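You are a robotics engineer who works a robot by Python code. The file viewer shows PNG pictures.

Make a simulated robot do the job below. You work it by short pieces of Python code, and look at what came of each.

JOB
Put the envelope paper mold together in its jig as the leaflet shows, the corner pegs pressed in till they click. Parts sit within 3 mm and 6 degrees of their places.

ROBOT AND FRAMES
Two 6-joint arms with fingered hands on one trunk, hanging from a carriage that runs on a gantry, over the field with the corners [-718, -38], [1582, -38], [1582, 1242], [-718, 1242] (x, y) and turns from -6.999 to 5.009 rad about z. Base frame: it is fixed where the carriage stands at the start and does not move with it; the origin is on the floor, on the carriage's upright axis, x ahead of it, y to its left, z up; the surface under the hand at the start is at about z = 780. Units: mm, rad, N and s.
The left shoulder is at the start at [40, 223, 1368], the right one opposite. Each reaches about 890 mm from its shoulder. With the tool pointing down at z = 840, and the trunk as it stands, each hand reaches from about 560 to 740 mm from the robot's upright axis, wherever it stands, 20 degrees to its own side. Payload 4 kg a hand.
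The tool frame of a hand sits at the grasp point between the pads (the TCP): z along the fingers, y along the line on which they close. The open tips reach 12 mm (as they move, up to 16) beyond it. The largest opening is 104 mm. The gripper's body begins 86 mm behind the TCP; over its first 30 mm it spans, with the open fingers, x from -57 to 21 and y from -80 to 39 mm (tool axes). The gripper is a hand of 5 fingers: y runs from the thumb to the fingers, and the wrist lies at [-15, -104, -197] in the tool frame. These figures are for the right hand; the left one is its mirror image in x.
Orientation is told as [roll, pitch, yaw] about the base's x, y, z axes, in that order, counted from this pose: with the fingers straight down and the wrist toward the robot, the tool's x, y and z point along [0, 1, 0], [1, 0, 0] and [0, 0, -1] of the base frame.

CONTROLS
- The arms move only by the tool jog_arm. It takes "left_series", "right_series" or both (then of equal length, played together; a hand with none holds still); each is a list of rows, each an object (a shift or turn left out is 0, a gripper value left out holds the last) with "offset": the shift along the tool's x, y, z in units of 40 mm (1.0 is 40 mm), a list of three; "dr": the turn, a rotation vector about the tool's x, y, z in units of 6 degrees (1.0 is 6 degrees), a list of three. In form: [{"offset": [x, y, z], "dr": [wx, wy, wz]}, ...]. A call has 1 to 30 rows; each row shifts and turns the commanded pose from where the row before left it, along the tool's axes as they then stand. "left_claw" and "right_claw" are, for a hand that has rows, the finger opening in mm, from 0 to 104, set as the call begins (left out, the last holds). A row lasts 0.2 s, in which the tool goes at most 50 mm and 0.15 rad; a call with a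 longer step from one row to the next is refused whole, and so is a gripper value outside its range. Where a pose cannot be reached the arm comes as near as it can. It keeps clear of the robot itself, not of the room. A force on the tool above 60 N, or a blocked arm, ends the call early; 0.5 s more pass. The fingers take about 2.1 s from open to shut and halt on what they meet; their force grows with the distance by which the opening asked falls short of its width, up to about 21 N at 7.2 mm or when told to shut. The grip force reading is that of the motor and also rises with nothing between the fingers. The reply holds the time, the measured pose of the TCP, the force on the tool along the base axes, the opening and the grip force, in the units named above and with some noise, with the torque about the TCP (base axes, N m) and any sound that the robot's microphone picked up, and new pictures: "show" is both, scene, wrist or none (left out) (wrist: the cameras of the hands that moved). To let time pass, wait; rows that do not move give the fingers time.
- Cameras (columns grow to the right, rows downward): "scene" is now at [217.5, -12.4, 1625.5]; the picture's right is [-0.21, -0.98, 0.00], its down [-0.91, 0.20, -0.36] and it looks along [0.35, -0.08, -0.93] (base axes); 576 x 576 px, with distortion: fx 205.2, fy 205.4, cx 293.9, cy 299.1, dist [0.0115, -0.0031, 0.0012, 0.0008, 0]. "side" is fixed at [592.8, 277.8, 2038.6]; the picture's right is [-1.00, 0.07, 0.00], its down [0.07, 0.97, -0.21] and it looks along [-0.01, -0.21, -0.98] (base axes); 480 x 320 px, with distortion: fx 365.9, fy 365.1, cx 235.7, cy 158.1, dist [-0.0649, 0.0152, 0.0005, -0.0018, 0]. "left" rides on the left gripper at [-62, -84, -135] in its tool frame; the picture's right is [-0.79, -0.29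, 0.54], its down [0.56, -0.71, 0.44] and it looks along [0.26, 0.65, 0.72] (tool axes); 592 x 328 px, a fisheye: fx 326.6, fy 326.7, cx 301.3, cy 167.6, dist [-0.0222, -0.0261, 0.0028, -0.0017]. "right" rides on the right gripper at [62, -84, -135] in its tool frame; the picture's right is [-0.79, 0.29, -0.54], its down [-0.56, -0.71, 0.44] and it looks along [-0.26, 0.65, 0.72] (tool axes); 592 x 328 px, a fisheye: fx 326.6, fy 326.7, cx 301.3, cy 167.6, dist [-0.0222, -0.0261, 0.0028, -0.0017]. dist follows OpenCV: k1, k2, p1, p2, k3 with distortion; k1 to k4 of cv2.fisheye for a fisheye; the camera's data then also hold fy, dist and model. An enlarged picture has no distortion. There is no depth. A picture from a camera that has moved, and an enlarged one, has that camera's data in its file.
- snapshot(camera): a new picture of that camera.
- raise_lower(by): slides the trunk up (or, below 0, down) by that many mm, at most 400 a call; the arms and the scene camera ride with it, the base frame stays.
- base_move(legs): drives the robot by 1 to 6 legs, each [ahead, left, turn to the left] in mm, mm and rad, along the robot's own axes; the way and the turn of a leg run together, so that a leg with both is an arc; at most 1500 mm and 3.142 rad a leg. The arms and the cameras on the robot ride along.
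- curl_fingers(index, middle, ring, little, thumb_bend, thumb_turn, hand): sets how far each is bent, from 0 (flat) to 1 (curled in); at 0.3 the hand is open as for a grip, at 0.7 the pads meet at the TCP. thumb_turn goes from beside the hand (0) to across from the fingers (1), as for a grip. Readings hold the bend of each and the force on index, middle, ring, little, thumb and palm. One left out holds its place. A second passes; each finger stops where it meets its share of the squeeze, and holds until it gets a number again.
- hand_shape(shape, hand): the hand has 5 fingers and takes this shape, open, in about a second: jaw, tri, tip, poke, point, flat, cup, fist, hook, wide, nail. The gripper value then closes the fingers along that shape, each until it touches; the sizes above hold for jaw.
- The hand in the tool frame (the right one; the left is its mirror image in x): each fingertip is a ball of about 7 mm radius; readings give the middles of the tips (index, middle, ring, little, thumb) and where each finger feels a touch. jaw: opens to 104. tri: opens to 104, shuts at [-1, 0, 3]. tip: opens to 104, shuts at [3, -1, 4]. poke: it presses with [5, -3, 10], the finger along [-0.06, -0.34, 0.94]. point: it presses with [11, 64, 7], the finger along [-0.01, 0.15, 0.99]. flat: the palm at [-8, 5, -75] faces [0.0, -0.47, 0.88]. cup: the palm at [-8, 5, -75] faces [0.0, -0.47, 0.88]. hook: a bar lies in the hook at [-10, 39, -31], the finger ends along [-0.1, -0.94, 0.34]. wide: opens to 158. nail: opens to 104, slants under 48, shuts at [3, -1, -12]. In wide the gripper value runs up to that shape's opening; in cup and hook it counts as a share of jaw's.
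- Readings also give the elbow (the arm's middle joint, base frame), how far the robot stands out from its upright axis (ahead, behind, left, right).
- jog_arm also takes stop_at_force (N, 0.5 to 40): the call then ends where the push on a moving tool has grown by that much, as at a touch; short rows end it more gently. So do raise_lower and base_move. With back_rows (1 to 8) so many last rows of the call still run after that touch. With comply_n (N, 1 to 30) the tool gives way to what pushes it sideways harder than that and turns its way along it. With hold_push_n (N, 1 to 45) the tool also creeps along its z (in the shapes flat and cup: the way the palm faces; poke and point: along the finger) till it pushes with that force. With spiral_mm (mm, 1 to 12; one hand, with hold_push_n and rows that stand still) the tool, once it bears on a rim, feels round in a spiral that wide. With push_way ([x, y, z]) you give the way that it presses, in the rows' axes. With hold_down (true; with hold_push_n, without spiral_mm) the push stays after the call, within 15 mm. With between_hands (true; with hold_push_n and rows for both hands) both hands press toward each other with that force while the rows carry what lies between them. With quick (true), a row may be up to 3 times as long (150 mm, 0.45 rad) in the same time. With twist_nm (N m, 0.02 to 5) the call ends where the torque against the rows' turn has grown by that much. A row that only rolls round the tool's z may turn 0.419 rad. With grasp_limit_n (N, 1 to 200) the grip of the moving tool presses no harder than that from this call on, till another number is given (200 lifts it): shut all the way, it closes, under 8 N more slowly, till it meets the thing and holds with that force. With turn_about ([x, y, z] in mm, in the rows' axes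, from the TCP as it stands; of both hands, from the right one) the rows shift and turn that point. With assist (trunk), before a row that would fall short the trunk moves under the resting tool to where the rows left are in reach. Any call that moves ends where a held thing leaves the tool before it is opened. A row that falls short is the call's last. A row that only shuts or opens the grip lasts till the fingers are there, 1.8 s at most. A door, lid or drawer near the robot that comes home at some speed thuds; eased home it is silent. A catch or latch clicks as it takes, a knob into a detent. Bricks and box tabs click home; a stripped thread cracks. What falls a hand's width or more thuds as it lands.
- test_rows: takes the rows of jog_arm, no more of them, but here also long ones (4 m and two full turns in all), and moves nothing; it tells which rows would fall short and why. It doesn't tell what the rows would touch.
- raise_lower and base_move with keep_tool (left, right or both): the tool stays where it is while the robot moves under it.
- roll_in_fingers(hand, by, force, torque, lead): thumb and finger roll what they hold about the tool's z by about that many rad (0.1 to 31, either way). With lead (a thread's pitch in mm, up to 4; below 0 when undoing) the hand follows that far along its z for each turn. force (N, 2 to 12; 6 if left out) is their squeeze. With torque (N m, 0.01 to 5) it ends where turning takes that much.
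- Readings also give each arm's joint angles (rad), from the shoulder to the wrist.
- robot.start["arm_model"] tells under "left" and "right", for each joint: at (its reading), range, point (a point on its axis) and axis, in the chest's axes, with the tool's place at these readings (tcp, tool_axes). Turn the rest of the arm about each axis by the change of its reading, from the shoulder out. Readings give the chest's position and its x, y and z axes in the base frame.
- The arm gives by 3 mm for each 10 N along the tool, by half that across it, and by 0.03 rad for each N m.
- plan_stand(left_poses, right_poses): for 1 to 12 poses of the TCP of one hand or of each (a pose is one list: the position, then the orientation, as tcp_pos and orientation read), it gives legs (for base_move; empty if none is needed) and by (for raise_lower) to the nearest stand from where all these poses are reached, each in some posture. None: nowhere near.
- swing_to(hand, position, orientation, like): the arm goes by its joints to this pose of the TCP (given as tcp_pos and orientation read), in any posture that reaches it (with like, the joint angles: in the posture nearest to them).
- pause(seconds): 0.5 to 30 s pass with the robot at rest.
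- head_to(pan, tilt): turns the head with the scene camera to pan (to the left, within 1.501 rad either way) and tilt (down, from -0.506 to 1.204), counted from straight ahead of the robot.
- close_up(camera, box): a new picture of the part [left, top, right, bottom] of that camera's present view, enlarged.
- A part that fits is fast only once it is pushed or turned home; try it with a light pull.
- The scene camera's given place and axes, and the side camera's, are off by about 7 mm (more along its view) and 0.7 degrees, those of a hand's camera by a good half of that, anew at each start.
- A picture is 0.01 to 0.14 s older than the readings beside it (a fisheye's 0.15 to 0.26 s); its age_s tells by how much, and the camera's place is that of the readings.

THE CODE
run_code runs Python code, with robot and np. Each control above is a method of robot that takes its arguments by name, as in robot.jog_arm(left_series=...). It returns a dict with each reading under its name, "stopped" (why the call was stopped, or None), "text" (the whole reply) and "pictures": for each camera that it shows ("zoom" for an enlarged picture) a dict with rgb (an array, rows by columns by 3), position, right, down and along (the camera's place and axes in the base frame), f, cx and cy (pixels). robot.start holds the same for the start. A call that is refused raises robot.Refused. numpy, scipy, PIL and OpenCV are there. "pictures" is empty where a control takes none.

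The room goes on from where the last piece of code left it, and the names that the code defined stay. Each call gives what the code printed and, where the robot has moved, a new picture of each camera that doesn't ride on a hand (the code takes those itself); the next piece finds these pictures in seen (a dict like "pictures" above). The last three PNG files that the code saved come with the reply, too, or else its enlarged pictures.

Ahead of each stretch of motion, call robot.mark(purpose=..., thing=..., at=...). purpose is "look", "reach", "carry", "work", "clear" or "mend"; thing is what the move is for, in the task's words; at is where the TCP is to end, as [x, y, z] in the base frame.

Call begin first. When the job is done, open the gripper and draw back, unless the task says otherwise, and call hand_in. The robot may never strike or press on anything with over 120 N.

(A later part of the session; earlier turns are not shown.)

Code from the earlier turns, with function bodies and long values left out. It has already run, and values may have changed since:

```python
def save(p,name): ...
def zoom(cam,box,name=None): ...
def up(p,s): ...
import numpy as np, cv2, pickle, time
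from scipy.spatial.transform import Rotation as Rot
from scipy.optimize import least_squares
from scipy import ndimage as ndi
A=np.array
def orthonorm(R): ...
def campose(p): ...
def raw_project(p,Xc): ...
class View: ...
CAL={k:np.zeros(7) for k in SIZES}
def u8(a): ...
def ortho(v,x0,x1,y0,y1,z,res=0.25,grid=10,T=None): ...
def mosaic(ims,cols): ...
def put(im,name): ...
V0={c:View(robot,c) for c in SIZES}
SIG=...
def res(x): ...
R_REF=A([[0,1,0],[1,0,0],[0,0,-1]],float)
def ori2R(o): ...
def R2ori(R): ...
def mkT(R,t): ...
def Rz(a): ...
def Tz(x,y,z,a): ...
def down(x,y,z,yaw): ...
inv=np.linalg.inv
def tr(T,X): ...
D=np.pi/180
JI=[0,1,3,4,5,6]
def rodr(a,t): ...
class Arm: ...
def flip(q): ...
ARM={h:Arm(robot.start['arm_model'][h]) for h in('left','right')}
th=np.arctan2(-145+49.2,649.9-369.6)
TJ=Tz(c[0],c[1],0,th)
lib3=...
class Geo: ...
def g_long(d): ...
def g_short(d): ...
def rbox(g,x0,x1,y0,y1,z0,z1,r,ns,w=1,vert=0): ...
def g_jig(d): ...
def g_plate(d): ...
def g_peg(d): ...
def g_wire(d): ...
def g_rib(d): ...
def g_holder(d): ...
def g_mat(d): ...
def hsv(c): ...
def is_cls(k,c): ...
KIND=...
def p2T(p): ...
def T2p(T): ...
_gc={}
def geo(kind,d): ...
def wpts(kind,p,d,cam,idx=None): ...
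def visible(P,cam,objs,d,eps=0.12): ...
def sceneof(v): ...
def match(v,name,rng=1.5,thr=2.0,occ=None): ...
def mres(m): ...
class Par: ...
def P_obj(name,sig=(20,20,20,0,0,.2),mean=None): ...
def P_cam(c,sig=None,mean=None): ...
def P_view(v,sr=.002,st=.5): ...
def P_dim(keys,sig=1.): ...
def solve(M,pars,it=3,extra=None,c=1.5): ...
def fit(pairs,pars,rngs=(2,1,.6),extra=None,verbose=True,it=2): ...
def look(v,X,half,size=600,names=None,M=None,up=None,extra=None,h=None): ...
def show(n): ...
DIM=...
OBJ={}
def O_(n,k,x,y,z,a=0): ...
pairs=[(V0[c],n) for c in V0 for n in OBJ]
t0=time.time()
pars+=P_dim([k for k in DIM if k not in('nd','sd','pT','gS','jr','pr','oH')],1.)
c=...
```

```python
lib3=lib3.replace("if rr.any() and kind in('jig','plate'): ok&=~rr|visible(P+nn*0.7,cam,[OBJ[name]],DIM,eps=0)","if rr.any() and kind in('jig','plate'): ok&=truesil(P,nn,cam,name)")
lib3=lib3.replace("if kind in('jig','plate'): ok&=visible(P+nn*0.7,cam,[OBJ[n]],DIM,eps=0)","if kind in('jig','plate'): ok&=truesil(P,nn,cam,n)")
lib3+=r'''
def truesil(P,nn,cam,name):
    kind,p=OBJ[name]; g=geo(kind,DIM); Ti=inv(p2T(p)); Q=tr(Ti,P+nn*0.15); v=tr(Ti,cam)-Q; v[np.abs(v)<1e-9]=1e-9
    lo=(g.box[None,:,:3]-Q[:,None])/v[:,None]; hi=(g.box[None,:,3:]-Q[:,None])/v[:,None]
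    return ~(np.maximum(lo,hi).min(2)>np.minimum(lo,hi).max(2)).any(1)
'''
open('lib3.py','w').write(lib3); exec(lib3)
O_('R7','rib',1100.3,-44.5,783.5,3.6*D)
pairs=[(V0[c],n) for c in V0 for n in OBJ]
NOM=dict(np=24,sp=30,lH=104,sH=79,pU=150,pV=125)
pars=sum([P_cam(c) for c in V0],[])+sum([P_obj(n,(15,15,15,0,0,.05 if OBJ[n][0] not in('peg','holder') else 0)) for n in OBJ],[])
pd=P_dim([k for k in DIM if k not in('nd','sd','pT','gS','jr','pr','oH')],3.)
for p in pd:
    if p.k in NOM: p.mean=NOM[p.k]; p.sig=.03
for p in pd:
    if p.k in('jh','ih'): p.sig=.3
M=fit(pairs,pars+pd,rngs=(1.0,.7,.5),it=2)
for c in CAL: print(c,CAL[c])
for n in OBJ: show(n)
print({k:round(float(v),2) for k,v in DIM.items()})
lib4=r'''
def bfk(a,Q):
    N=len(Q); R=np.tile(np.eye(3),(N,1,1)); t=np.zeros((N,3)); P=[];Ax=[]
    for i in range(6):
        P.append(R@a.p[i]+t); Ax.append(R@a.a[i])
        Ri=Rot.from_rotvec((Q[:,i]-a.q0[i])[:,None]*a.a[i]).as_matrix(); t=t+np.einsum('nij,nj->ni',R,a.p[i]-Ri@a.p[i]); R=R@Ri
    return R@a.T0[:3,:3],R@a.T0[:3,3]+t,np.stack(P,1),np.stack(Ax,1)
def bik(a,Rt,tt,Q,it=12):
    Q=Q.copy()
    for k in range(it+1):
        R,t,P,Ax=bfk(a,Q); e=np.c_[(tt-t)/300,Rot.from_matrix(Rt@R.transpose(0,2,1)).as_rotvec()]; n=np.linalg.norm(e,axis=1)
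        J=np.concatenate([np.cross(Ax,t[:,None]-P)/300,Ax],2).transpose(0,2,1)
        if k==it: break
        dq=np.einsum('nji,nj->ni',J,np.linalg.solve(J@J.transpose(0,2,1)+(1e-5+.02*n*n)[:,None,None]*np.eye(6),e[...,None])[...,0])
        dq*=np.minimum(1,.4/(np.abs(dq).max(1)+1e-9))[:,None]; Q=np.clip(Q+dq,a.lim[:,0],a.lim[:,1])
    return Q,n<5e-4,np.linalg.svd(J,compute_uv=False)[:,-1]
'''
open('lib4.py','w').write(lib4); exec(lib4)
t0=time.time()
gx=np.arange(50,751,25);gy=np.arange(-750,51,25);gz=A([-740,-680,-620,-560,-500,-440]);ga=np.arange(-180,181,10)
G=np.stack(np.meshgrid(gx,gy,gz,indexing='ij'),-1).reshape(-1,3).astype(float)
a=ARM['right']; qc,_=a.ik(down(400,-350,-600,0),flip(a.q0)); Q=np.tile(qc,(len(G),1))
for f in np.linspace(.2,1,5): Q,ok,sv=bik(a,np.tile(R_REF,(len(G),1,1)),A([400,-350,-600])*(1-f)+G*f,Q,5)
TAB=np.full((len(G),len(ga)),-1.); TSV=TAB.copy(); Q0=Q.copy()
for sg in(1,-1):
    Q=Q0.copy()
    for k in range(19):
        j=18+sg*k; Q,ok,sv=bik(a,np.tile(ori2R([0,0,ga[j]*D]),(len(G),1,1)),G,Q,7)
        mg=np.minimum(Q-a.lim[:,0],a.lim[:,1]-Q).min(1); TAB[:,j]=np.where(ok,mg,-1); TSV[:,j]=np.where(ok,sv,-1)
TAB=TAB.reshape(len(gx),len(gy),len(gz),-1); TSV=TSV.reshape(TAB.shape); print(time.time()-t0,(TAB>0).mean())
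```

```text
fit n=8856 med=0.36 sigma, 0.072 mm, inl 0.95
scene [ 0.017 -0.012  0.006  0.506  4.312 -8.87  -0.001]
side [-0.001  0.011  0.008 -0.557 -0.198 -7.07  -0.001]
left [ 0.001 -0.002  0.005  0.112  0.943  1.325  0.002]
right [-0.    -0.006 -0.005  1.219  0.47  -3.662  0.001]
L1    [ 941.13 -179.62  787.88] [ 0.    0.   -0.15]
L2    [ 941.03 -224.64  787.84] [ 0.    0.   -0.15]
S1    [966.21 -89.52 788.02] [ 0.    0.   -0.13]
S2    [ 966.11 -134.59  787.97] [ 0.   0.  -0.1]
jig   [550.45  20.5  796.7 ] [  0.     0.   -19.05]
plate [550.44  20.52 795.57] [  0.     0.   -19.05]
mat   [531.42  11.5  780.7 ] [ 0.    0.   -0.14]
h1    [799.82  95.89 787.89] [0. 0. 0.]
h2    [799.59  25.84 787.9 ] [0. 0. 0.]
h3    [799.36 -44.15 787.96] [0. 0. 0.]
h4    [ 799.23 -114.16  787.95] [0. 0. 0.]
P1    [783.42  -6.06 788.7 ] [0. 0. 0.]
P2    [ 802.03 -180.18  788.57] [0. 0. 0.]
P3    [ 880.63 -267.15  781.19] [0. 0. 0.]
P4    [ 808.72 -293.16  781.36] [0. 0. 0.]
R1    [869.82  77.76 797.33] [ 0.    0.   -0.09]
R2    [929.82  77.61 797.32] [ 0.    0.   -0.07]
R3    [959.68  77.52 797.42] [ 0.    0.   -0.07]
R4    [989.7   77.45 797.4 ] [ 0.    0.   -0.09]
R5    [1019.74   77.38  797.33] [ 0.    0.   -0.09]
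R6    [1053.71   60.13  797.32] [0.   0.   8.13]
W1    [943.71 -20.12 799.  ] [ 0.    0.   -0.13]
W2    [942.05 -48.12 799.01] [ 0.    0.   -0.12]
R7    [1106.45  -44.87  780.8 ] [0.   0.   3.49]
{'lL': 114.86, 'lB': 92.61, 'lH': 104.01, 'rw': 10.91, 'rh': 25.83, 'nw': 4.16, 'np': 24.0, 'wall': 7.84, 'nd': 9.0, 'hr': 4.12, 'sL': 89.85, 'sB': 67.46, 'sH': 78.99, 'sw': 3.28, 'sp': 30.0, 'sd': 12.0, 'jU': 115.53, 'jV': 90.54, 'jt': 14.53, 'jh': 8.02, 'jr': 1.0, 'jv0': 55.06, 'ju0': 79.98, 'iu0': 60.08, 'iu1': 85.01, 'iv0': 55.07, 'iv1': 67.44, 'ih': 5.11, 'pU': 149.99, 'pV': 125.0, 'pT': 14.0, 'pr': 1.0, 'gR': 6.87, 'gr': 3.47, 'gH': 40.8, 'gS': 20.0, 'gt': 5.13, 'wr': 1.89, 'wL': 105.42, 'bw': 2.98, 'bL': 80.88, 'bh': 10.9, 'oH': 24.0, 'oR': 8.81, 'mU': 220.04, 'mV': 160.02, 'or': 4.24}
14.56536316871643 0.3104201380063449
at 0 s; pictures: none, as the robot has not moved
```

```python
from scipy.interpolate import RegularGridInterpolator as RGI
SC=np.minimum(np.minimum(TAB/.25,TSV/.12),1.5); SC[TAB<0]=-1
itp=RGI((gx,gy,gz[::1],ga),SC,bounds_error=False,fill_value=-1)
TJ=p2T(OBJ['jig'][1]); aj=OBJ['jig'][1][5]/D
def J(u,v,z=0): return tr(TJ,[u,v,z])
def score(B,hand,p,yaw):
    h=B[:,2]*D; dx=p[0]-B[:,0];dy=p[1]-B[:,1]; x=np.cos(h)*dx+np.sin(h)*dy; y=-np.sin(h)*dx+np.cos(h)*dy; ya=(yaw-B[:,2]+180)%360-180
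    if hand=='left': y=-y; ya=-ya
    return np.minimum(*[itp(np.c_[x,y,p[2]+e-B[:,3],ya]) for e in(0,50)])
def pp(B,hand,p,y0,q,turn,opts=(0,180)):
    S=np.stack([np.minimum(score(B,hand,p,y0+o),score(B,hand,q,y0+o+turn)) for o in opts]); return S.max(0),A(opts)[S.argmax(0)]+y0
Bs=np.stack(np.meshgrid(np.arange(200,1300,25),np.arange(-25,700,25),np.arange(-220,41,10),[1420,1460,1500,1540],indexing='ij'),-1).reshape(-1,4).astype(float)
def pos(n,z): return np.r_[OBJ[n][1][:2],z]
tasks={'LA':(pos('L2',808),-90,J(0,79,20),aj),'LB':(pos('L1',808),-90,J(0,-79,20),aj+180),'S+':(pos('S1',808),-90,J(104,0,20),aj-90),'S-':(pos('S2',808),-90,J(-104,0,20),aj+90),
'W':(pos('W1',800),-90,J(0,30,15),aj),'R1':(pos('R1',805),0,J(-72,0,22),aj),'R6':(pos('R6',805),8,J(48,0,22),aj-8),'R7':(pos('R7',790),3.5,J(72,0,22),aj-3.5)}
for hand in('right','left'):
    S={k:pp(Bs,hand,*t) for k,t in tasks.items()}
    for keys in (list(tasks),['LA','LB','S+','S-'],['LA','S+','S-','W'],['W','R1','R6','R7']):
        m=np.min([S[k][0] for k in keys],0); i=np.argsort(-m)[:3]
        for j in i: print(hand,len(keys),Bs[j],round(m[j],2),[(k,round(S[k][0][j],1),S[k][1][j]) for k in tasks].__repr__().replace('np.float64','').replace('np.int64',''))
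```

```text
right 8 [ 925.  400.  -60. 1460.] 0.15 [('LA', (0.2), (-90)), ('LB', (0.1), (-90)), ('S+', (0.6), (-90)), ('S-', (0.6), (-90)), ('W', (0.2), (-90)), ('R1', (0.4), (0)), ('R6', (0.2), (8)), ('R7', (0.7), (3.5))]
right 8 [ 900.  425.  -60. 1460.] 0.06 [('LA', (0.6), (-90)), ('LB', (0.1), (-90)), ('S+', (0.5), (-90)), ('S-', (0.8), (-90)), ('W', (0.2), (-90)), ('R1', (0.4), (0)), ('R6', (0.3), (8)), ('R7', (0.5), (3.5))]
right 8 [ 900.  450.  -60. 1420.] 0.02 [('LA', (0.5), (-90)), ('LB', (0.1), (-90)), ('S+', (0.0), (-90)), ('S-', (0.5), (-90)), ('W', (0.2), (-90)), ('R1', (0.4), (0)), ('R6', (0.3), (8)), ('R7', (0.7), (3.5))]
right 4 [ 875.  375.  -60. 1500.] 0.31 [('LA', (0.7), (-90)), ('LB', (0.6), (-90)), ('S+', (0.3), (-90)), ('S-', (0.6), (-90)), ('W', (0.2), (90)), ('R1', (1.1), (0)), ('R6', (-0.5), (8)), ('R7', (-0.3), (3.5))]
right 4 [ 900.  400.  -60. 1460.] 0.25 [('LA', (0.5), (-90)), ('LB', (0.3), (-90)), ('S+', (0.4), (-90)), ('S-', (0.3), (-90)), ('W', (0.2), (90)), ('R1', (0.3), (0)), ('R6', (-0.1), (8)), ('R7', (0.5), (3.5))]
right 4 [ 875.  425.  -60. 1460.] 0.21 [('LA', (0.2), (-90)), ('LB', (0.2), (-90)), ('S+', (0.4), (-90)), ('S-', (0.5), (-90)), ('W', (-0.0), (-90)), ('R1', (0.5), (0)), ('R6', (-0.0), (8)), ('R7', (-0.3), (3.5))]
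right 4 [ 925.  400.  -60. 1500.] 0.48 [('LA', (0.7), (-90)), ('LB', (-1.0), (-90)), ('S+', (0.7), (-90)), ('S-', (0.6), (-90)), ('W', (0.5), (-90)), ('R1', (1.3), (0)), ('R6', (0.5), (8)), ('R7', (-0.1), (3.5))]
right 4 [ 925.  425.  -60. 1460.] 0.45 [('LA', (0.5), (-90)), ('LB', (-0.3), (-90)), ('S+', (0.6), (-90)), ('S-', (1.0), (-90)), ('W', (0.4), (-90)), ('R1', (0.9), (0)), ('R6', (0.5), (8)), ('R7', (0.8), (3.5))]
right 4 [ 925.  450.  -60. 1460.] 0.37 [('LA', (0.4), (-90)), ('LB', (-1.0), (-90)), ('S+', (0.6), (-90)), ('S-', (0.8), (-90)), ('W', (0.6), (-90)), ('R1', (1.2), (0)), ('R6', (0.7), (8)), ('R7', (0.5), (3.5))]
right 4 [ 950.  500.  -60. 1420.] 0.82 [('LA', (0.4), (-90)), ('LB', (-1.0), (-90)), ('S+', (0.3), (-90)), ('S-', (0.6), (-90)), ('W', (0.8), (-90)), ('R1', (1.0), (0)), ('R6', (1.1), (8)), ('R7', (1.0), (3.5))]
right 4 [ 950.  450.  -60. 1460.] 0.8 [('LA', (0.3), (-90)), ('LB', (-1.0), (-90)), ('S+', (0.7), (-90)), ('S-', (0.0), (-90)), ('W', (0.8), (-90)), ('R1', (0.9), (0)), ('R6', (0.9), (8)), ('R7', (1.0), (3.5))]
right 4 [1050.  450.  -70. 1420.] 0.68 [('LA', (0.2), (-90)), ('LB', (-1.0), (-90)), ('S+', (0.8), (-90)), ('S-', (-1.0), (-90)), ('W', (0.8), (-90)), ('R1', (0.7), (180)), ('R6', (1.1), (8)), ('R7', (1.1), (3.5))]
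left 8 [ 925.  400. -150. 1420.] -0.72 [('LA', (-0.6), (90)), ('LB', (0.5), (90)), ('S+', (1.5), (-90)), ('S-', (0.5), (90)), ('W', (-0.7), (90)), ('R1', (0.7), (180)), ('R6', (-0.6), (8)), ('R7', (-0.2), (3.5))]
left 8 [1100.  325. -170. 1420.] -0.76 [('LA', (-0.0), (-90)), ('LB', (-0.5), (90)), ('S+', (1.5), (-90)), ('S-', (-0.8), (90)), ('W', (0.2), (-90)), ('R1', (-0.4), (180)), ('R6', (-0.2), (188)), ('R7', (-0.7), (183.5))]
left 8 [ 875.  475. -150. 1420.] -0.77 [('LA', (-0.2), (-90)), ('LB', (-0.8), (90)), ('S+', (1.3), (-90)), ('S-', (0.9), (90)), ('W', (0.4), (-90)), ('R1', (1.1), (180)), ('R6', (-0.5), (8)), ('R7', (-0.3), (183.5))]
left 4 [ 950.  300. -170. 1500.] 1.0 [('LA', (1.0), (90)), ('LB', (1.0), (90)), ('S+', (1.0), (-90)), ('S-', (1.1), (90)), ('W', (0.2), (-90)), ('R1', (0.9), (180)), ('R6', (-1.0), (8)), ('R7', (-1.0), (3.5))]
left 4 [ 950.  325. -170. 1500.] 0.85 [('LA', (0.8), (90)), ('LB', (1.2), (90)), ('S+', (1.0), (-90)), ('S-', (1.2), (90)), ('W', (0.4), (-90)), ('R1', (1.0), (180)), ('R6', (-1.0), (8)), ('R7', (-1.0), (3.5))]
left 4 [ 975.  300. -170. 1460.] 0.84 [('LA', (0.8), (90)), ('LB', (0.9), (90)), ('S+', (0.9), (-90)), ('S-', (1.0), (90)), ('W', (0.2), (90)), ('R1', (0.8), (180)), ('R6', (-1.0), (8)), ('R7', (-1.0), (3.5))]
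left 4 [ 875.  325. -160. 1500.] 0.75 [('LA', (0.8), (90)), ('LB', (0.8), (90)), ('S+', (0.9), (-90)), ('S-', (0.8), (90)), ('W', (0.9), (90)), ('R1', (0.8), (180)), ('R6', (-1.0), (8)), ('R7', (-1.0), (3.5))]
left 4 [ 950.  300. -170. 1460.] 0.7 [('LA', (0.7), (90)), ('LB', (0.9), (90)), ('S+', (0.7), (-90)), ('S-', (1.0), (90)), ('W', (0.8), (90)), ('R1', (0.7), (180)), ('R6', (-1.0), (8)), ('R7', (-1.0), (3.5))]
left 4 [1050.  350. -180. 1420.] 0.68 [('LA', (0.8), (90)), ('LB', (1.3), (90)), ('S+', (0.9), (-90)), ('S-', (0.7), (90)), ('W', (1.0), (-90)), ('R1', (1.1), (180)), ('R6', (-1.0), (8)), ('R7', (-1.0), (3.5))]
left 4 [ 700.  525. -130. 1460.] 0.57 [('LA', (-0.9), (-90)), ('LB', (-1.0), (-90)), ('S+', (1.4), (-90)), ('S-', (-1.0), (-90)), ('W', (0.6), (-90)), ('R1', (1.1), (180)), ('R6', (1.2), (188)), ('R7', (0.7), (3.5))]
left 4 [ 600.  525. -120. 1420.] 0.55 [('LA', (-0.9), (-90)), ('LB', (-1.0), (-90)), ('S+', (1.5), (-90)), ('S-', (-1.0), (-90)), ('W', (0.6), (-90)), ('R1', (1.3), (180)), ('R6', (1.0), (188)), ('R7', (0.8), (3.5))]
left 4 [ 625.  550. -120. 1420.] 0.55 [('LA', (-0.9), (-90)), ('LB', (-1.0), (90)), ('S+', (1.5), (-90)), ('S-', (-1.0), (-90)), ('W', (0.5), (-90)), ('R1', (1.3), (180)), ('R6', (0.6), (8)), ('R7', (0.7), (3.5))]
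at 0 s; pictures: none, as the robot has not moved
```

```python
from scipy.optimize import minimize
QC={'right':qc,'left':ARM['left'].ik(down(400,350,-600,0),flip(ARM['left'].q0))[0]}
def ikrel(hand,B,poses):
    """poses: (x,y,z,yaw deg) in the base frame; continuation from the arm's centre"""
    a=ARM[hand]; P=A(poses,float); h=B[2]*D; rel=(P[:,:3]-[B[0],B[1],B[3]])@Rz(h); ya=((P[:,3]-B[2]+180)%360-180)*D
    Q=np.tile(QC[hand],(len(P),1)); c=A([400,-350 if hand=='right' else 350,-600])
    for f in np.linspace(.125,1,8): Q,ok,sv=bik(a,Rot.from_rotvec(np.outer(ya*f,[0,0,1])).as_matrix()@R_REF,c*(1-f)+rel*f,Q,3 if f<1 else 10)
    return Q,ok,sv,np.minimum(Q-a.lim[:,0],a.lim[:,1]-Q).min(1)
def standscore(B,hand,poses):
    Q,ok,sv,mg=ikrel(hand,B,poses); s=np.minimum(mg/.25,sv/.12); s=np.where(ok,s,-1); return -np.log(np.exp(-8*np.minimum(s,1.5)).sum())/8
def beststand(hand,poses,B0,free=(1,1,1,1),pen=0):
    B0=A(B0,float); sc=A([30,30,8,30.])*A(free)
    def f(x):
        B=B0+x*sc; return -standscore(B,hand,poses)+max(0,B[3]-1520)*.02+max(0,-20-B[1])*.05+pen*np.linalg.norm(x*A(free))
    r=minimize(f,np.zeros(4),method='Nelder-Mead',options=dict(maxfev=160,initial_simplex=np.r_[np.zeros((1,4)),np.eye(4)]))
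    return B0+r.x*sc,-r.fun
def tposes(keys,up=45):
    P=[]
    for k in keys:
        p,y0,q,t=tasks[k]; P+=[[*p,y0],[*q,y0+t],[*(p+[0,0,up]),y0],[*(q+[0,0,up]),y0+t]]
    return P
for keys in(['LA','LB','S+','S-'],['LA','LB']):
    B,s=beststand('right',tposes(keys),[875,375,-60,1500]); print(keys,B,s)
    Q,ok,sv,mg=ikrel('right',B,tposes(keys))
    for i in range(0,len(Q)): 
        if i%4<2 or mg[i]<.15: print(A(tposes(keys)[i]).round(),Q[i].round(2),ok[i],sv[i].round(3),mg[i].round(2))
V0['scene'].cover(robot,[230,45,330,190]); V0['scene'].cover(robot,[330,215,415,345])
put(mosaic([ortho(V0['scene'],600,2300,-700,1400,z,res=2.6,grid=200) for z in (780,450)],2),'a.png')
```

```text
['LA', 'LB', 'S+', 'S-'] [ 860.473  375.058  -51.956 1517.212] 0.5070564798242565
[ 941. -225.  808.  -90.] [ 0.39 -0.    0.39 -1.04 -0.45  1.55] True 0.093 0.35
[ 576.   95.  817. -109.] [-0.85  0.19  1.33 -1.22 -0.49  2.27] True 0.17 0.3
[ 941. -180.  808.  -90.] [ 0.22 -0.06  0.66 -0.96 -0.54  1.42] True 0.161 0.34
[525. -54. 817.  71.] [-0.03  0.61  0.75  1.08 -1.5  -2.81] True 0.129 0.19
[966. -90. 808. -90.] [ 0.04 -0.19  0.86 -1.1  -0.62  1.47] True 0.204 0.21
[ 649.  -13.  817. -199.] [-0.22  0.12  1.26 -0.22 -1.59  2.62] True 0.419 0.38
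[ 966. -135.  808.  -90.] [ 0.15 -0.14  0.74 -1.05 -0.59  1.46] True 0.184 0.27
[452.  54. 817. -19.] [-0.7   0.75  0.92  2.48 -0.79 -2.31] True 0.197 0.38
['LA', 'LB'] [ 754.88   485.87   -46.372 1380.843] 0.9733957033635072
[ 941. -225.  808.  -90.] [ 0.66  0.03  0.48 -0.61 -0.74  1.13] True 0.147 0.43
[ 576.   95.  817. -109.] [-0.84  0.18  1.98 -0.59 -1.    1.53] True 0.361 0.32
[ 941. -180.  808.  -90.] [ 0.48 -0.02  0.8  -0.6  -0.87  1.06] True 0.262 0.38
[525. -54. 817.  71.] [-0.14  0.86  1.28  1.39 -1.69 -2.33] True 0.232 0.31
at 0 s; pictures: a.png
```

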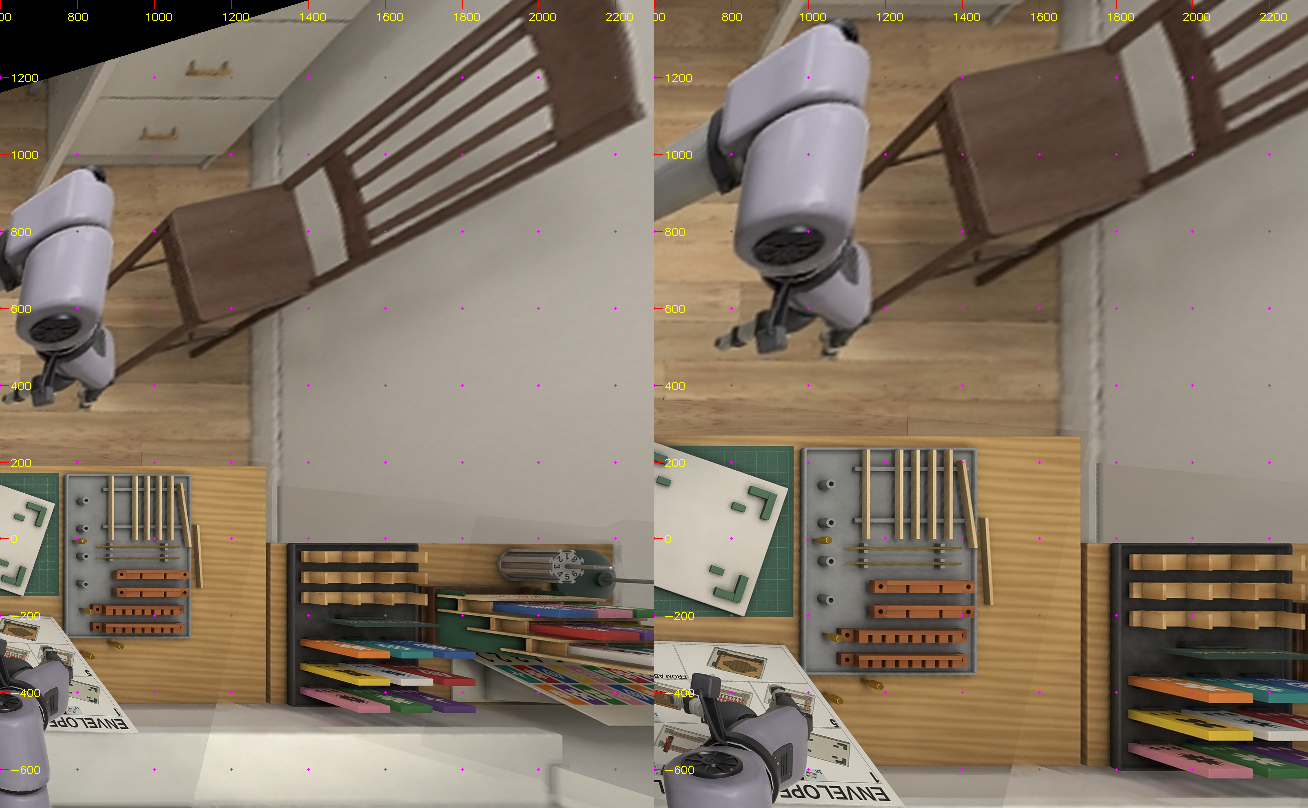

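```python
allk=['LA','LB','S+','S-','W','R1','R6','R7']
for keys in(['LA','LB','S+','S-'],allk,['S+','S-','W','R1','R6','R7']):
  for B0 in([755,486,-46,1381],[850,520,-55,1350]):
    B,s=beststand('right',tposes(keys),B0); B,s=beststand('right',tposes(keys),B); print(len(keys),B,round(s,2))
    Q,ok,sv,mg=ikrel('right',B,tposes(keys)); print('   sv',sv.reshape(-1,4).min(1).round(2),'mg',mg.reshape(-1,4).min(1).round(2),ok.all())
```

```text
4 [ 860.515  375.221  -51.98  1517.06 ] 0.51
   sv [0.09 0.13 0.2  0.18] mg [0.19 0.19 0.16 0.18] True
4 [ 852.881  428.865  -45.947 1488.327] 0.44
   sv [0.13 0.1  0.25 0.21] mg [0.14 0.18 0.17 0.15] True
8 [ 871.024  438.582  -48.596 1473.043] 0.3
   sv [0.16 0.08 0.27 0.21 0.21 0.21 0.08 0.07] mg [0.12 0.14 0.14 0.15 0.18 0.14 0.22 0.25] True
8 [ 904.188  423.751  -53.678 1494.855] -1.0
   sv [0.1  0.02 0.22 0.13 0.15 0.19 0.14 0.13] mg [0.17 0.   0.24 0.21 0.19 0.22 0.2  0.28] False
6 [ 846.486  504.818  -40.9   1489.547] -1.0
   sv [0.23 0.11 0.21 0.18 0.13 0.1 ] mg [0.22 0.24 0.24 0.23 0.31 0.35] False
6 [ 919.33   459.301  -55.414 1474.19 ] 0.67
   sv [0.25 0.11 0.18 0.17 0.17 0.13] mg [0.21 0.27 0.23 0.27 0.25 0.32] True
at 0 s; pictures: none, as the robot has not moved
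```

```python
lib5=r'''
from scipy.spatial.transform import Slerp
LAST={'r':robot.start}; LOG=[]
def rec(r,tag=''):
    if 'right_tcp_pos' in r or 'left_tcp_pos' in r:
        d=dict(LAST['r']); d.update({k:v for k,v in r.items() if k!='pictures'}); LAST['r']=d; LOG.append((tag,{k:v for k,v in r.items() if k!='pictures'}))
    return r
def meas(h='right',r=None):
    r=r or LAST['r']; return mkT(ori2R(r[h+'_orientation']),r[h+'_tcp_pos'])
def st(h='right',r=None,tips=False):
    r=r or LAST['r']
    print('t=%.1f'%r['time_s'],h,A(r[h+'_tcp_pos']),(A(r[h+'_orientation'])/D).round(2),'F',r[h+'_force'],'Tq',r[h+'_wrist_torque'],'w',r[h+'_grip_width'],'g',r[h+'_gripper_force'],'ff',r[h+'_finger forces'],'stop:',r['stopped'])
    known=('time_s','left_','right_','trunk travel','robot x','stands out','chest ','head pan')
    for l in r['text'].split('\n'):
        if not l.startswith(known) or any(w in l for w in('touch','sound','mean')): print('   >',l)
    if tips: print('   tips',r[h+'_fingertips'],'q',r[h+'_joint angles'],'chest',r['chest position'])
def rows_from(Ts):
    out=[]
    for a,b in zip(Ts[:-1],Ts[1:]):
        d=inv(a)@b; out.append({'offset':[float(x) for x in d[:3,3]/40],'dr':[float(x) for x in Rot.from_matrix(d[:3,:3]).as_rotvec()/(6*D)]})
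    return out
def lerpT(a,b,f):
    w=Rot.from_matrix(b[:3,:3]@a[:3,:3].T).as_rotvec(); return mkT(Rot.from_rotvec(w*f).as_matrix()@a[:3,:3],a[:3,3]*(1-f)+b[:3,3]*f)
def path(W,vmax=42,wmax=.13,blend=25,v0=10,v1=6,acc=12,n=60):
    """smooth rows through the poses W (corners rounded); speeds in mm per row"""
    cost=lambda a,b:max(np.linalg.norm(a[:3,3]-b[:3,3]),np.linalg.norm(Rot.from_matrix(b[:3,:3]@a[:3,:3].T).as_rotvec())*vmax/wmax)
    L=[cost(a,b)+1e-6 for a,b in zip(W[:-1],W[1:])]; dense=[W[0]]
    bl=[0]+[min(blend if np.isscalar(blend) else blend[i],L[i]/2,L[i+1]/2) for i in range(len(L)-1)]+[0]
    for i in range(len(L)):
        f0=bl[i]/L[i]; f1=1-bl[i+1]/L[i]
        for f in np.linspace(f0,f1,12)[1:]: dense.append(lerpT(W[i],W[i+1],f))
        if i<len(L)-1:
            a=dense[-1]; c=lerpT(W[i+1],W[i+2],bl[i+1]/L[i+1])
            for f in np.linspace(0,1,10)[1:]: dense.append(lerpT(lerpT(a,W[i+1],f),lerpT(W[i+1],c,f),f))
    s=np.r_[0,np.cumsum([cost(a,b)+1e-9 for a,b in zip(dense[:-1],dense[1:])])]; S=s[-1]
    ss=np.linspace(0,S,400); v=np.minimum(vmax,np.minimum(np.sqrt(v0**2*.25+2*acc*ss),np.sqrt(v1**2*.25+2*acc*.6*(S-ss))))
    t=np.r_[0,np.cumsum(np.diff(ss)/(.5*(v[1:]+v[:-1])))]; N=max(1,int(np.ceil(t[-1]))); out=[W[0]]
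    for x in np.interp(np.linspace(0,t[-1],N+1)[1:],t,ss):
        k=min(np.searchsorted(s,x,side='right')-1,len(s)-2); out.append(lerpT(dense[k],dense[k+1],(x-s[k])/(s[k+1]-s[k])))
    return out
def line(a,b,n): return [lerpT(a,b,f) for f in np.linspace(0,1,n+1)]
def shifted(T,d): 
    T=T.copy(); T[:3,3]+=A(d,float); return T
CMD={}
def jog(Ts,h='right',claw=None,still=0,quiet=False,**kw):
    rows=rows_from(Ts)+[{'offset':[0,0,0],'dr':[0,0,0]}]*still
    assert len(rows)<=30,len(rows)
    k={h+'_series':rows}
    if claw is not None: k[h+'_claw']=float(claw)
    r=rec(robot.jog_arm(**k,**kw),'jog')
    if r['stopped'] is None and h in CMD and not any(x in kw for x in('hold_push_n','comply_n','assist')): CMD[h]=CMD[h]@inv(Ts[0])@Ts[-1]
    else: CMD[h]=meas(h)
    if not quiet: st(h)
    return r
def test(Ts,h='right'):
    r=robot.test_rows(**{h+'_series':rows_from(Ts)}); print(len(Ts)-1,'rows:',r['text']); return r
def basepose():
    r=LAST['r']; c=A(r['chest position']); ax=A(r['chest axes']); return A([c[0],c[1],np.arctan2(ax[0][1],ax[0][0])/D,c[2]])
def leg_to(B):
    b=basepose(); th=((B[2]-b[2]+180)%360-180)*D; d=Rz(-b[2]*D-th/2)@A([B[0]-b[0],B[1]-b[1],0]); k=1 if abs(th)<1e-6 else (th/2)/np.sin(th/2)
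    return [float(d[0]*k),float(d[1]*k),float(th)]
def mark(p,thing,at): robot.mark(purpose=p,thing=thing,at=[float(round(x,1)) for x in A(at).ravel()[:3]] if A(at).shape!=(4,4) else [float(round(x,1)) for x in at[:3,3]])
def q7(q): return [float(x) for x in np.insert(q,2,0)]
def simpath(Ts,h='right',q=None,B=None):
    """my own joint track along a path"""
    a=ARM[h]; B=basepose() if B is None else B; Ci=inv(Tz(B[0],B[1],B[3],B[2]*D)); q=A(LAST['r'][h+'_joint angles'])[JI] if q is None else q; Q=[];oks=[]
    for T in Ts:
        q,ok=a.ik(Ci@T,q); Q.append(q); oks.append(ok)
    Q=A(Q); _,t,P,Ax=bfk(a,Q); Jm=np.concatenate([np.cross(Ax,t[:,None]-P)/300,Ax],2); sv=np.linalg.svd(Jm,compute_uv=False)[:,-1]
    print('sim ok',all(oks),'min margin %.2f'%min(a.margin(q) for q in Q),'min sv %.3f'%sv.min(),'max step %.2f'%np.abs(np.diff(Q,axis=0)).max(),'end',Q[-1].round(2),'sv end %.2f'%sv[-1]); return Q
'''
open('lib5.py','w').write(lib5); exec(lib5)
B1,s=beststand('right',tposes(['LA','LB']),[755,486,-46,1367.4],free=(1,1,1,0)); print(B1,s)
Q,ok,sv,mg=ikrel('right',B1,tposes(['LA','LB'])); print(Q.round(2),sv,mg)
pA=down(941,-225,808,-90*D); qA=down(*J(0,79,20),(-90+aj)*D); pB=down(941,-180,808,-90*D); qB=down(*J(0,-79,20),(90+aj)*D)
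up_=lambda T,h:shifted(T,[0,0,h])
q=simpath(path([pA,up_(pA,75),up_(qA,60),qA]),q=Q[0],B=B1)[-1]
q=simpath(path([qA,up_(qA,60),up_(pB,75),pB]),q=q,B=B1)[-1]
Ts=path([pB,up_(pB,75),up_(qB,75),qB]); print(len(Ts)); QQ=simpath(Ts,q=q,B=B1); print(QQ.round(2)[::2])
print(leg_to(B1))
def tri(obs):
    M=np.zeros((3,3));b=np.zeros(3)
    for c,d in obs: Pm=np.eye(3)-np.outer(d,d); M+=Pm; b+=Pm@c
    return np.linalg.solve(M,b)
def rawray(v,uv):
    n=least_squares(lambda n:raw_project(v.raw,A([[n[0],n[1],1]]))[0]-uv,[0,0]).x; c,d=v.ray(n); return c,d[0]
print('leaflet top',tri([rawray(V0['scene'],A([356,215])),rawray(V0['side'],A([174,31]))]))
```

```text
[ 680.814  464.649  -39.894 1367.4  ] 1.1301316121977985
[[ 0.66  0.03  0.52 -0.63 -0.83  1.21]
 [-0.81 -0.06  2.04 -0.73 -1.07  1.47]
 [ 0.6   0.03  0.79 -0.54 -1.01  1.07]
 [-0.84 -0.08  2.2  -0.7  -1.16  1.36]
 [ 0.51 -0.03  0.79 -0.64 -0.96  1.17]
 [-0.37  0.98  1.55  1.58 -1.48 -2.1 ]
 [ 0.48 -0.04  1.   -0.59 -1.1   1.05]
 [-0.52  1.2   1.69  1.79 -1.33 -2.05]] [0.165 0.36  0.268 0.348 0.267 0.243 0.34  0.174] [0.431 0.344 0.428 0.311 0.372 0.527 0.365 0.633]
sim ok True min margin 0.27 min sv 0.164 max step 0.24 end [-0.81 -0.06  2.04 -0.73 -1.07  1.47] sv end 0.36
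sim ok True min margin 0.27 min sv 0.267 max step 0.17 end [ 0.51 -0.03  0.79 -0.64 -0.96  1.17] sv end 0.27
30
sim ok True min margin 0.37 min sv 0.109 max step 0.19 end [-0.37  0.98  1.55  1.58 -1.48 -2.1 ] sv end 0.24
[[ 0.51 -0.03  0.79 -0.64 -0.96  1.17]
 [ 0.48 -0.03  0.95 -0.6  -1.07  1.08]
 [ 0.39 -0.    1.26 -0.46 -1.18  0.81]
 [ 0.24  0.09  1.5  -0.22 -1.16  0.51]
 [ 0.11  0.22  1.67  0.06 -1.15  0.26]
 [-0.01  0.39  1.79  0.36 -1.12  0.06]
 [-0.13  0.59  1.86  0.67 -1.04 -0.14]
 [-0.25  0.8   1.89  1.   -0.94 -0.39]
 [-0.35  0.99  1.88  1.34 -0.87 -0.72]
 [-0.42  1.15  1.83  1.65 -0.88 -1.1 ]
 [-0.48  1.25  1.79  1.86 -0.96 -1.44]
 [-0.54  1.32  1.75  1.96 -1.06 -1.73]
 [-0.63  1.4   1.75  2.   -1.13 -1.98]
 [-0.5   1.17  1.67  1.76 -1.35 -2.05]
 [-0.39  1.01  1.57  1.61 -1.46 -2.09]]
[491.00460928314124, 682.4125446787593, -0.6962873483543144]
leaflet top [ 724.362 -349.021 1044.95 ]
at 0 s; pictures: none, as the robot has not moved
```

```python
mark('reach','first long rail',[941,-225,808])
r=rec(robot.base_move(legs=[leg_to(B1)])); print(r['text']); print(basepose())
V1={c:View(robot,c) for c in('scene','right')}
p=zoom('side',[225,28,305,81]); put(up(p,2),'a.png')
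put(up(V1['right'].raw,1.5),'b.png')
def camintool(v,r,h): 
    return inv(meas(h,r))@mkT(v.R0,v.t0)
for T in (camintool(V0['right'],robot.start,'right'),camintool(V1['right'],r,'right')): print(T[:3,3],Rot.from_matrix(T[:3,:3]).as_rotvec().round(4))
```

```text
time_s: 4.5
left_tcp_pos: [1207.6, 292.9, 1111.6]
left_orientation: [0.001, 0.0, -0.684]
left_force: [-0.3, -0.1, 0.5]
left_wrist_torque: [0.01, -0.01, 0.02]
left_grip_width: 103.4
left_gripper_force: 0.1
left_shape: jaw
left_bend: [0.3, 0.3, 0.3, 0.3, 0.3, 0.98]
left_finger forces: [0.0, 0.1, 0.1, 0.0, 0.0, 0.0]
left_fingertips: [[-11.4, 58.3, 3.5], [9.9, 59.2, 3.5], [30.4, 58.9, 0.0], [55.5, 55.1, -18.0], [0.0, -59.4, 1.5]]
left_joint angles: [0.464, 0.314, 0.0, 2.046, -2.822, 1.84, -2.995]
left_elbow: [1042.6, 572.8, 1090.2]
right_tcp_pos: [913.7, -4.5, 1086.5]
right_orientation: [0.004, 0.001, -0.682]
right_force: [-0.1, -0.5, -0.5]
right_wrist_torque: [0.02, 0.02, 0.0]
right_grip_width: 103.8
right_gripper_force: 0.0
right_shape: jaw
right_bend: [0.3, 0.3, 0.3, 0.3, 0.3, 0.98]
right_finger forces: [0.0, 0.0, 0.0, 0.1, 0.1, 0.0]
right_fingertips: [[11.6, 57.6, 2.5], [-9.2, 59.0, 4.3], [-31.2, 59.4, -0.6], [-55.3, 55.2, -17.8], [-0.1, -59.3, 2.8]]
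right_joint angles: [0.326, 0.283, 0.0, 2.183, -2.861, 1.841, -2.974]
right_elbow: [601.0, 97.6, 1062.9]
trunk travel left (down, up): [-621.0, 179.0]
robot x, y, heading: [667.4, 450.4, -0.681]
stands out: [596.0, 94.0, 393.0, 381.0]
chest position: [668.0, 453.6, 1368.0]
chest axes: [[0.7751, -0.6318, -0.0001], [0.6318, 0.7751, 0.0001], [0.0, -0.0001, 1.0]]
head pan, tilt: [-0.211, 1.201]
[ 668.     453.6    -39.184 1368.   ]
[  63.536  -83.812 -136.784] [-0.614  0.828  2.458]
[  63.014  -86.284 -135.863] [-0.615  0.828  2.456]
at 5 s; pictures: scene, side, a.png, b.png
```

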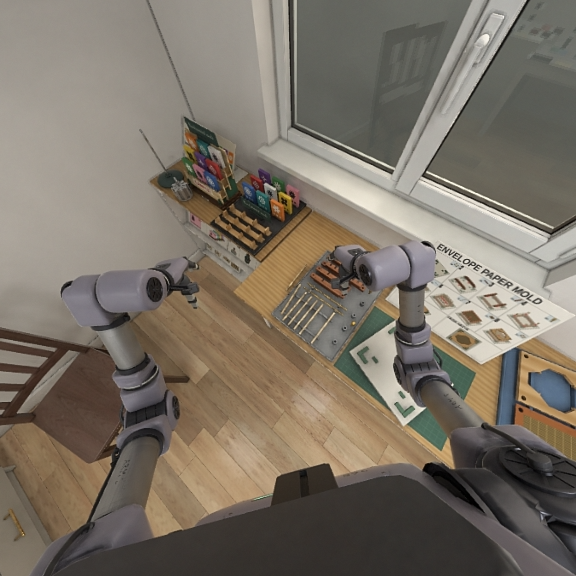

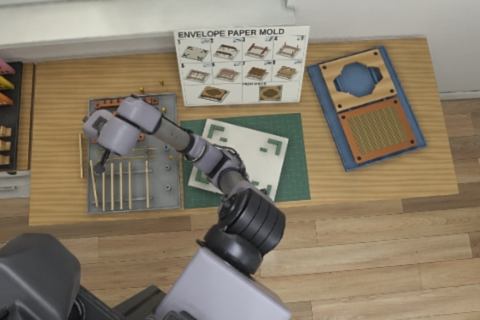

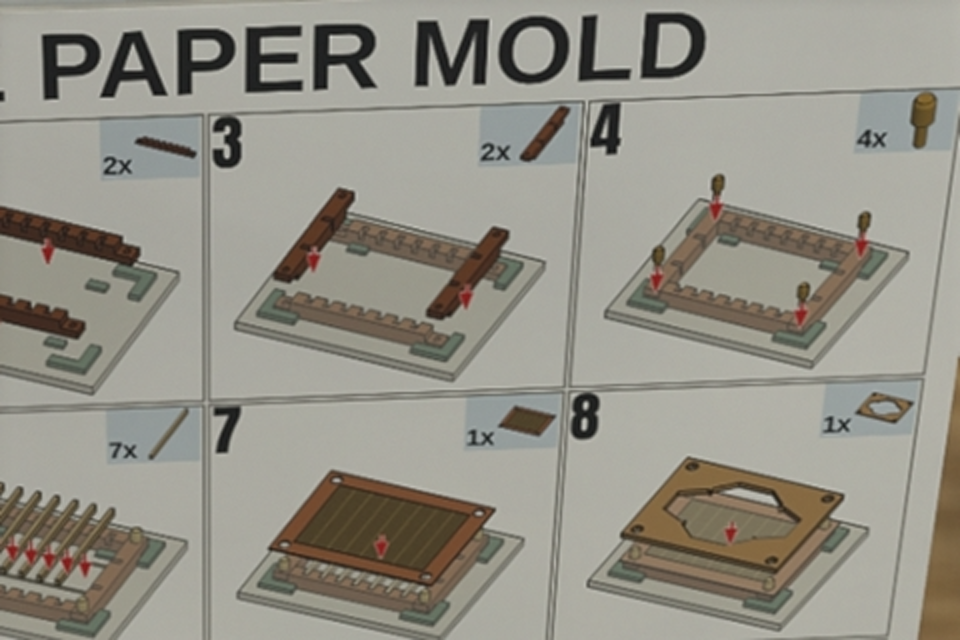

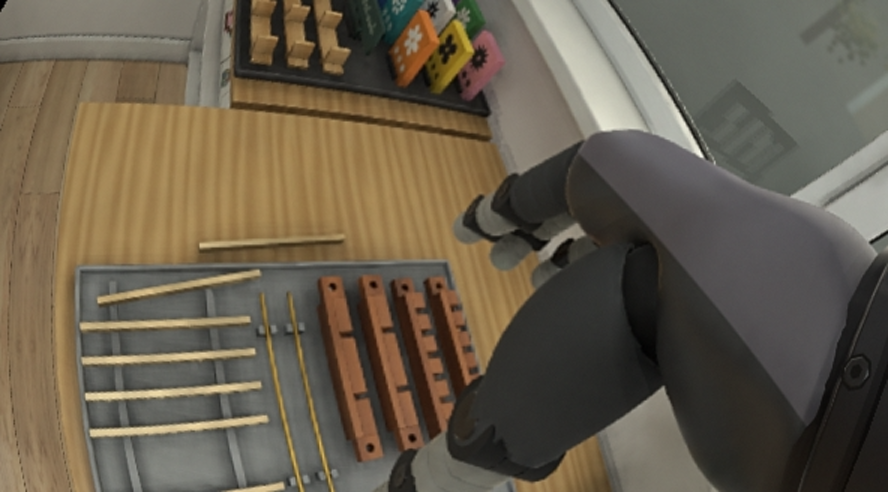

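```python
trayP=[[780,170,790],[1120,170,790],[780,-300,790],[1120,-300,790]]
jigP=[J(u,v,0) for u in(-150,150) for v in(-125,125)]
V1['scene'].cover_pts(robot,trayP); V1['scene'].cover_pts(robot,jigP); V1['scene'].cover(robot,[495,345,576,470])
V1['right'].cover(robot,[40,150,330,328])
V1['left']=View(robot,'left')
for c in V0: V0[c].r=robot.start
for c in V1: V1[c].r=LAST['r']
for c in ('scene','right'):
    v=V1[c]; pr=[(v,n) for n in OBJ]
    M=fit(pr,P_view(v,.01,5),rngs=(5,3,2,1,.6)); print(c,v.d)
def mount(v): 
    R,t=v.pose(); T=inv(meas(v.cam,v.r))@mkT(R,t); return T
for v in(V0['right'],V1['right']):
    T=mount(v); print(T[:3,3],Rot.from_matrix(T[:3,:3]).as_rotvec().round(4))
put(mosaic([look(V1[k],[950,-80,800],130,700,list(OBJ)) for k in ('scene','right')],2),'a.png')
```

```text
fit n=1640 med=0.38 sigma, 0.102 mm, inl 0.91
scene [ 0.001  0.    -0.     1.176 -0.488  1.101]
fit n=1361 med=0.71 sigma, 0.082 mm, inl 0.96
right [ 0.     0.001  0.001  0.85  -2.35   1.333]
[  63.262  -86.161 -139.871] [-0.609  0.822  2.454]
[  63.04   -85.868 -139.478] [-0.61   0.824  2.453]
at 5 s; pictures: a.png
```

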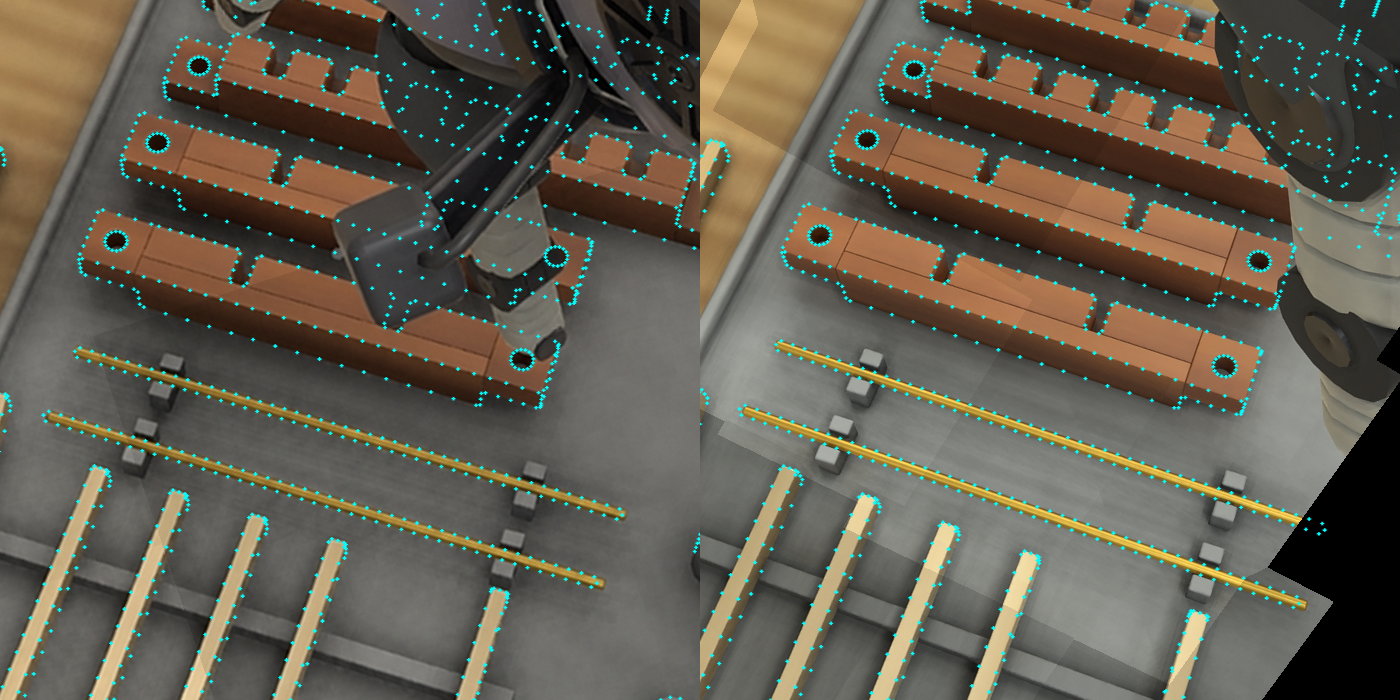

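```python
MOUNT={}
for h in('left','right'):
    T=inv(meas(h,robot.start))@mkT(V0[h].R0,V0[h].t0); T[:3,3]=[62 if h=='right' else -62,-84,-135]; MOUNT[h]=T
def rebase(v):
    if v.cam in MOUNT:
        T=meas(v.cam,v.r)@MOUNT[v.cam]; v.R0=T[:3,:3]; v.t0=T[:3,3]
def newview(cam,pts=None,box=None,margin=8):
    v=View(robot,cam); v.r=LAST['r']; rebase(v)
    if pts is not None: v.cover_pts(robot,pts,margin)
    if box is not None: v.cover(robot,box)
    return v
for h in MOUNT:
    R,t=V0[h].pose(); rebase(V0[h]); rebase(V1[h]); v=V0[h]
    CAL[h][:3]=Rot.from_matrix(v.R0.T@R).as_rotvec(); CAL[h][3:6]=v.R0.T@(t-v.t0); V1[h].d[:]=0; print(h,CAL[h])
Tpre=down(941,-225,905,-90*D)
Q,ok,sv,mg=ikrel('right',basepose(),[[941,-225,905,-90],[941,-225,808,-90]]); print(Q,ok,sv,mg)
mark('reach','first long rail',[941,-225,808])
r=rec(robot.hand_shape(shape='tri',hand='right')); st(tips=True)
r=rec(robot.swing_to(hand='right',position=[941,-225,905],orientation=[0,0,-np.pi/2],like=q7(Q[0]))); st(tips=True)
CMD['right']=Tpre.copy()
V2=newview('right',box=[60,30,400,328]); put(up(V2.raw,2),'a.png')
```

```text
left [ 0.001 -0.002  0.005 -1.028 -0.17   1.92   0.002]
right [-0.    -0.006 -0.005  1.032 -1.297 -5.219  0.001]
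[[ 0.581  0.009  1.004 -0.517 -1.19   0.982]
 [ 0.658  0.015  0.526 -0.648 -0.851  1.234]] [ True  True] [0.344 0.17 ] [0.411 0.417]
t=5.4 right [ 913.9   -4.6 1086.6] [  0.11   0.06 -39.08] F [0.2, -0.8, -0.1] Tq [0.0, 0.0, 0.01] w 103.8 g 0.1 ff [0.0, 0.1, 0.0, 0.1, 0.0, 0.0] stop: None
   tips [[11.6, 57.6, 2.5], [-9.2, 59.0, 4.3], [-25.8, -7.1, -51.3], [-42.3, -9.9, -55.8], [-0.1, -59.3, 2.8]] q [0.326, 0.283, 0.0, 2.183, -2.861, 1.841, -2.974] chest [668.3, 453.6, 1368.0]
t=10.2 right [ 941.  -226.4  903.9] [  0.06   0.23 -90.3 ] F [-0.2, 0.1, -0.6] Tq [-0.01, -0.01, -0.04] w 103.8 g 0.0 ff [0.1, 0.0, 0.1, 0.1, 0.0, 0.0] stop: None
   tips [[11.6, 57.6, 2.5], [-9.2, 59.0, 4.3], [-26.0, -6.6, -54.5], [-41.7, -9.7, -61.9], [0.3, -59.8, 2.4]] q [0.586, 0.009, 0.0, 0.995, -0.515, -1.19, 0.988] chest [668.3, 453.5, 1368.0]
at 10 s; pictures: scene, side, a.png
```

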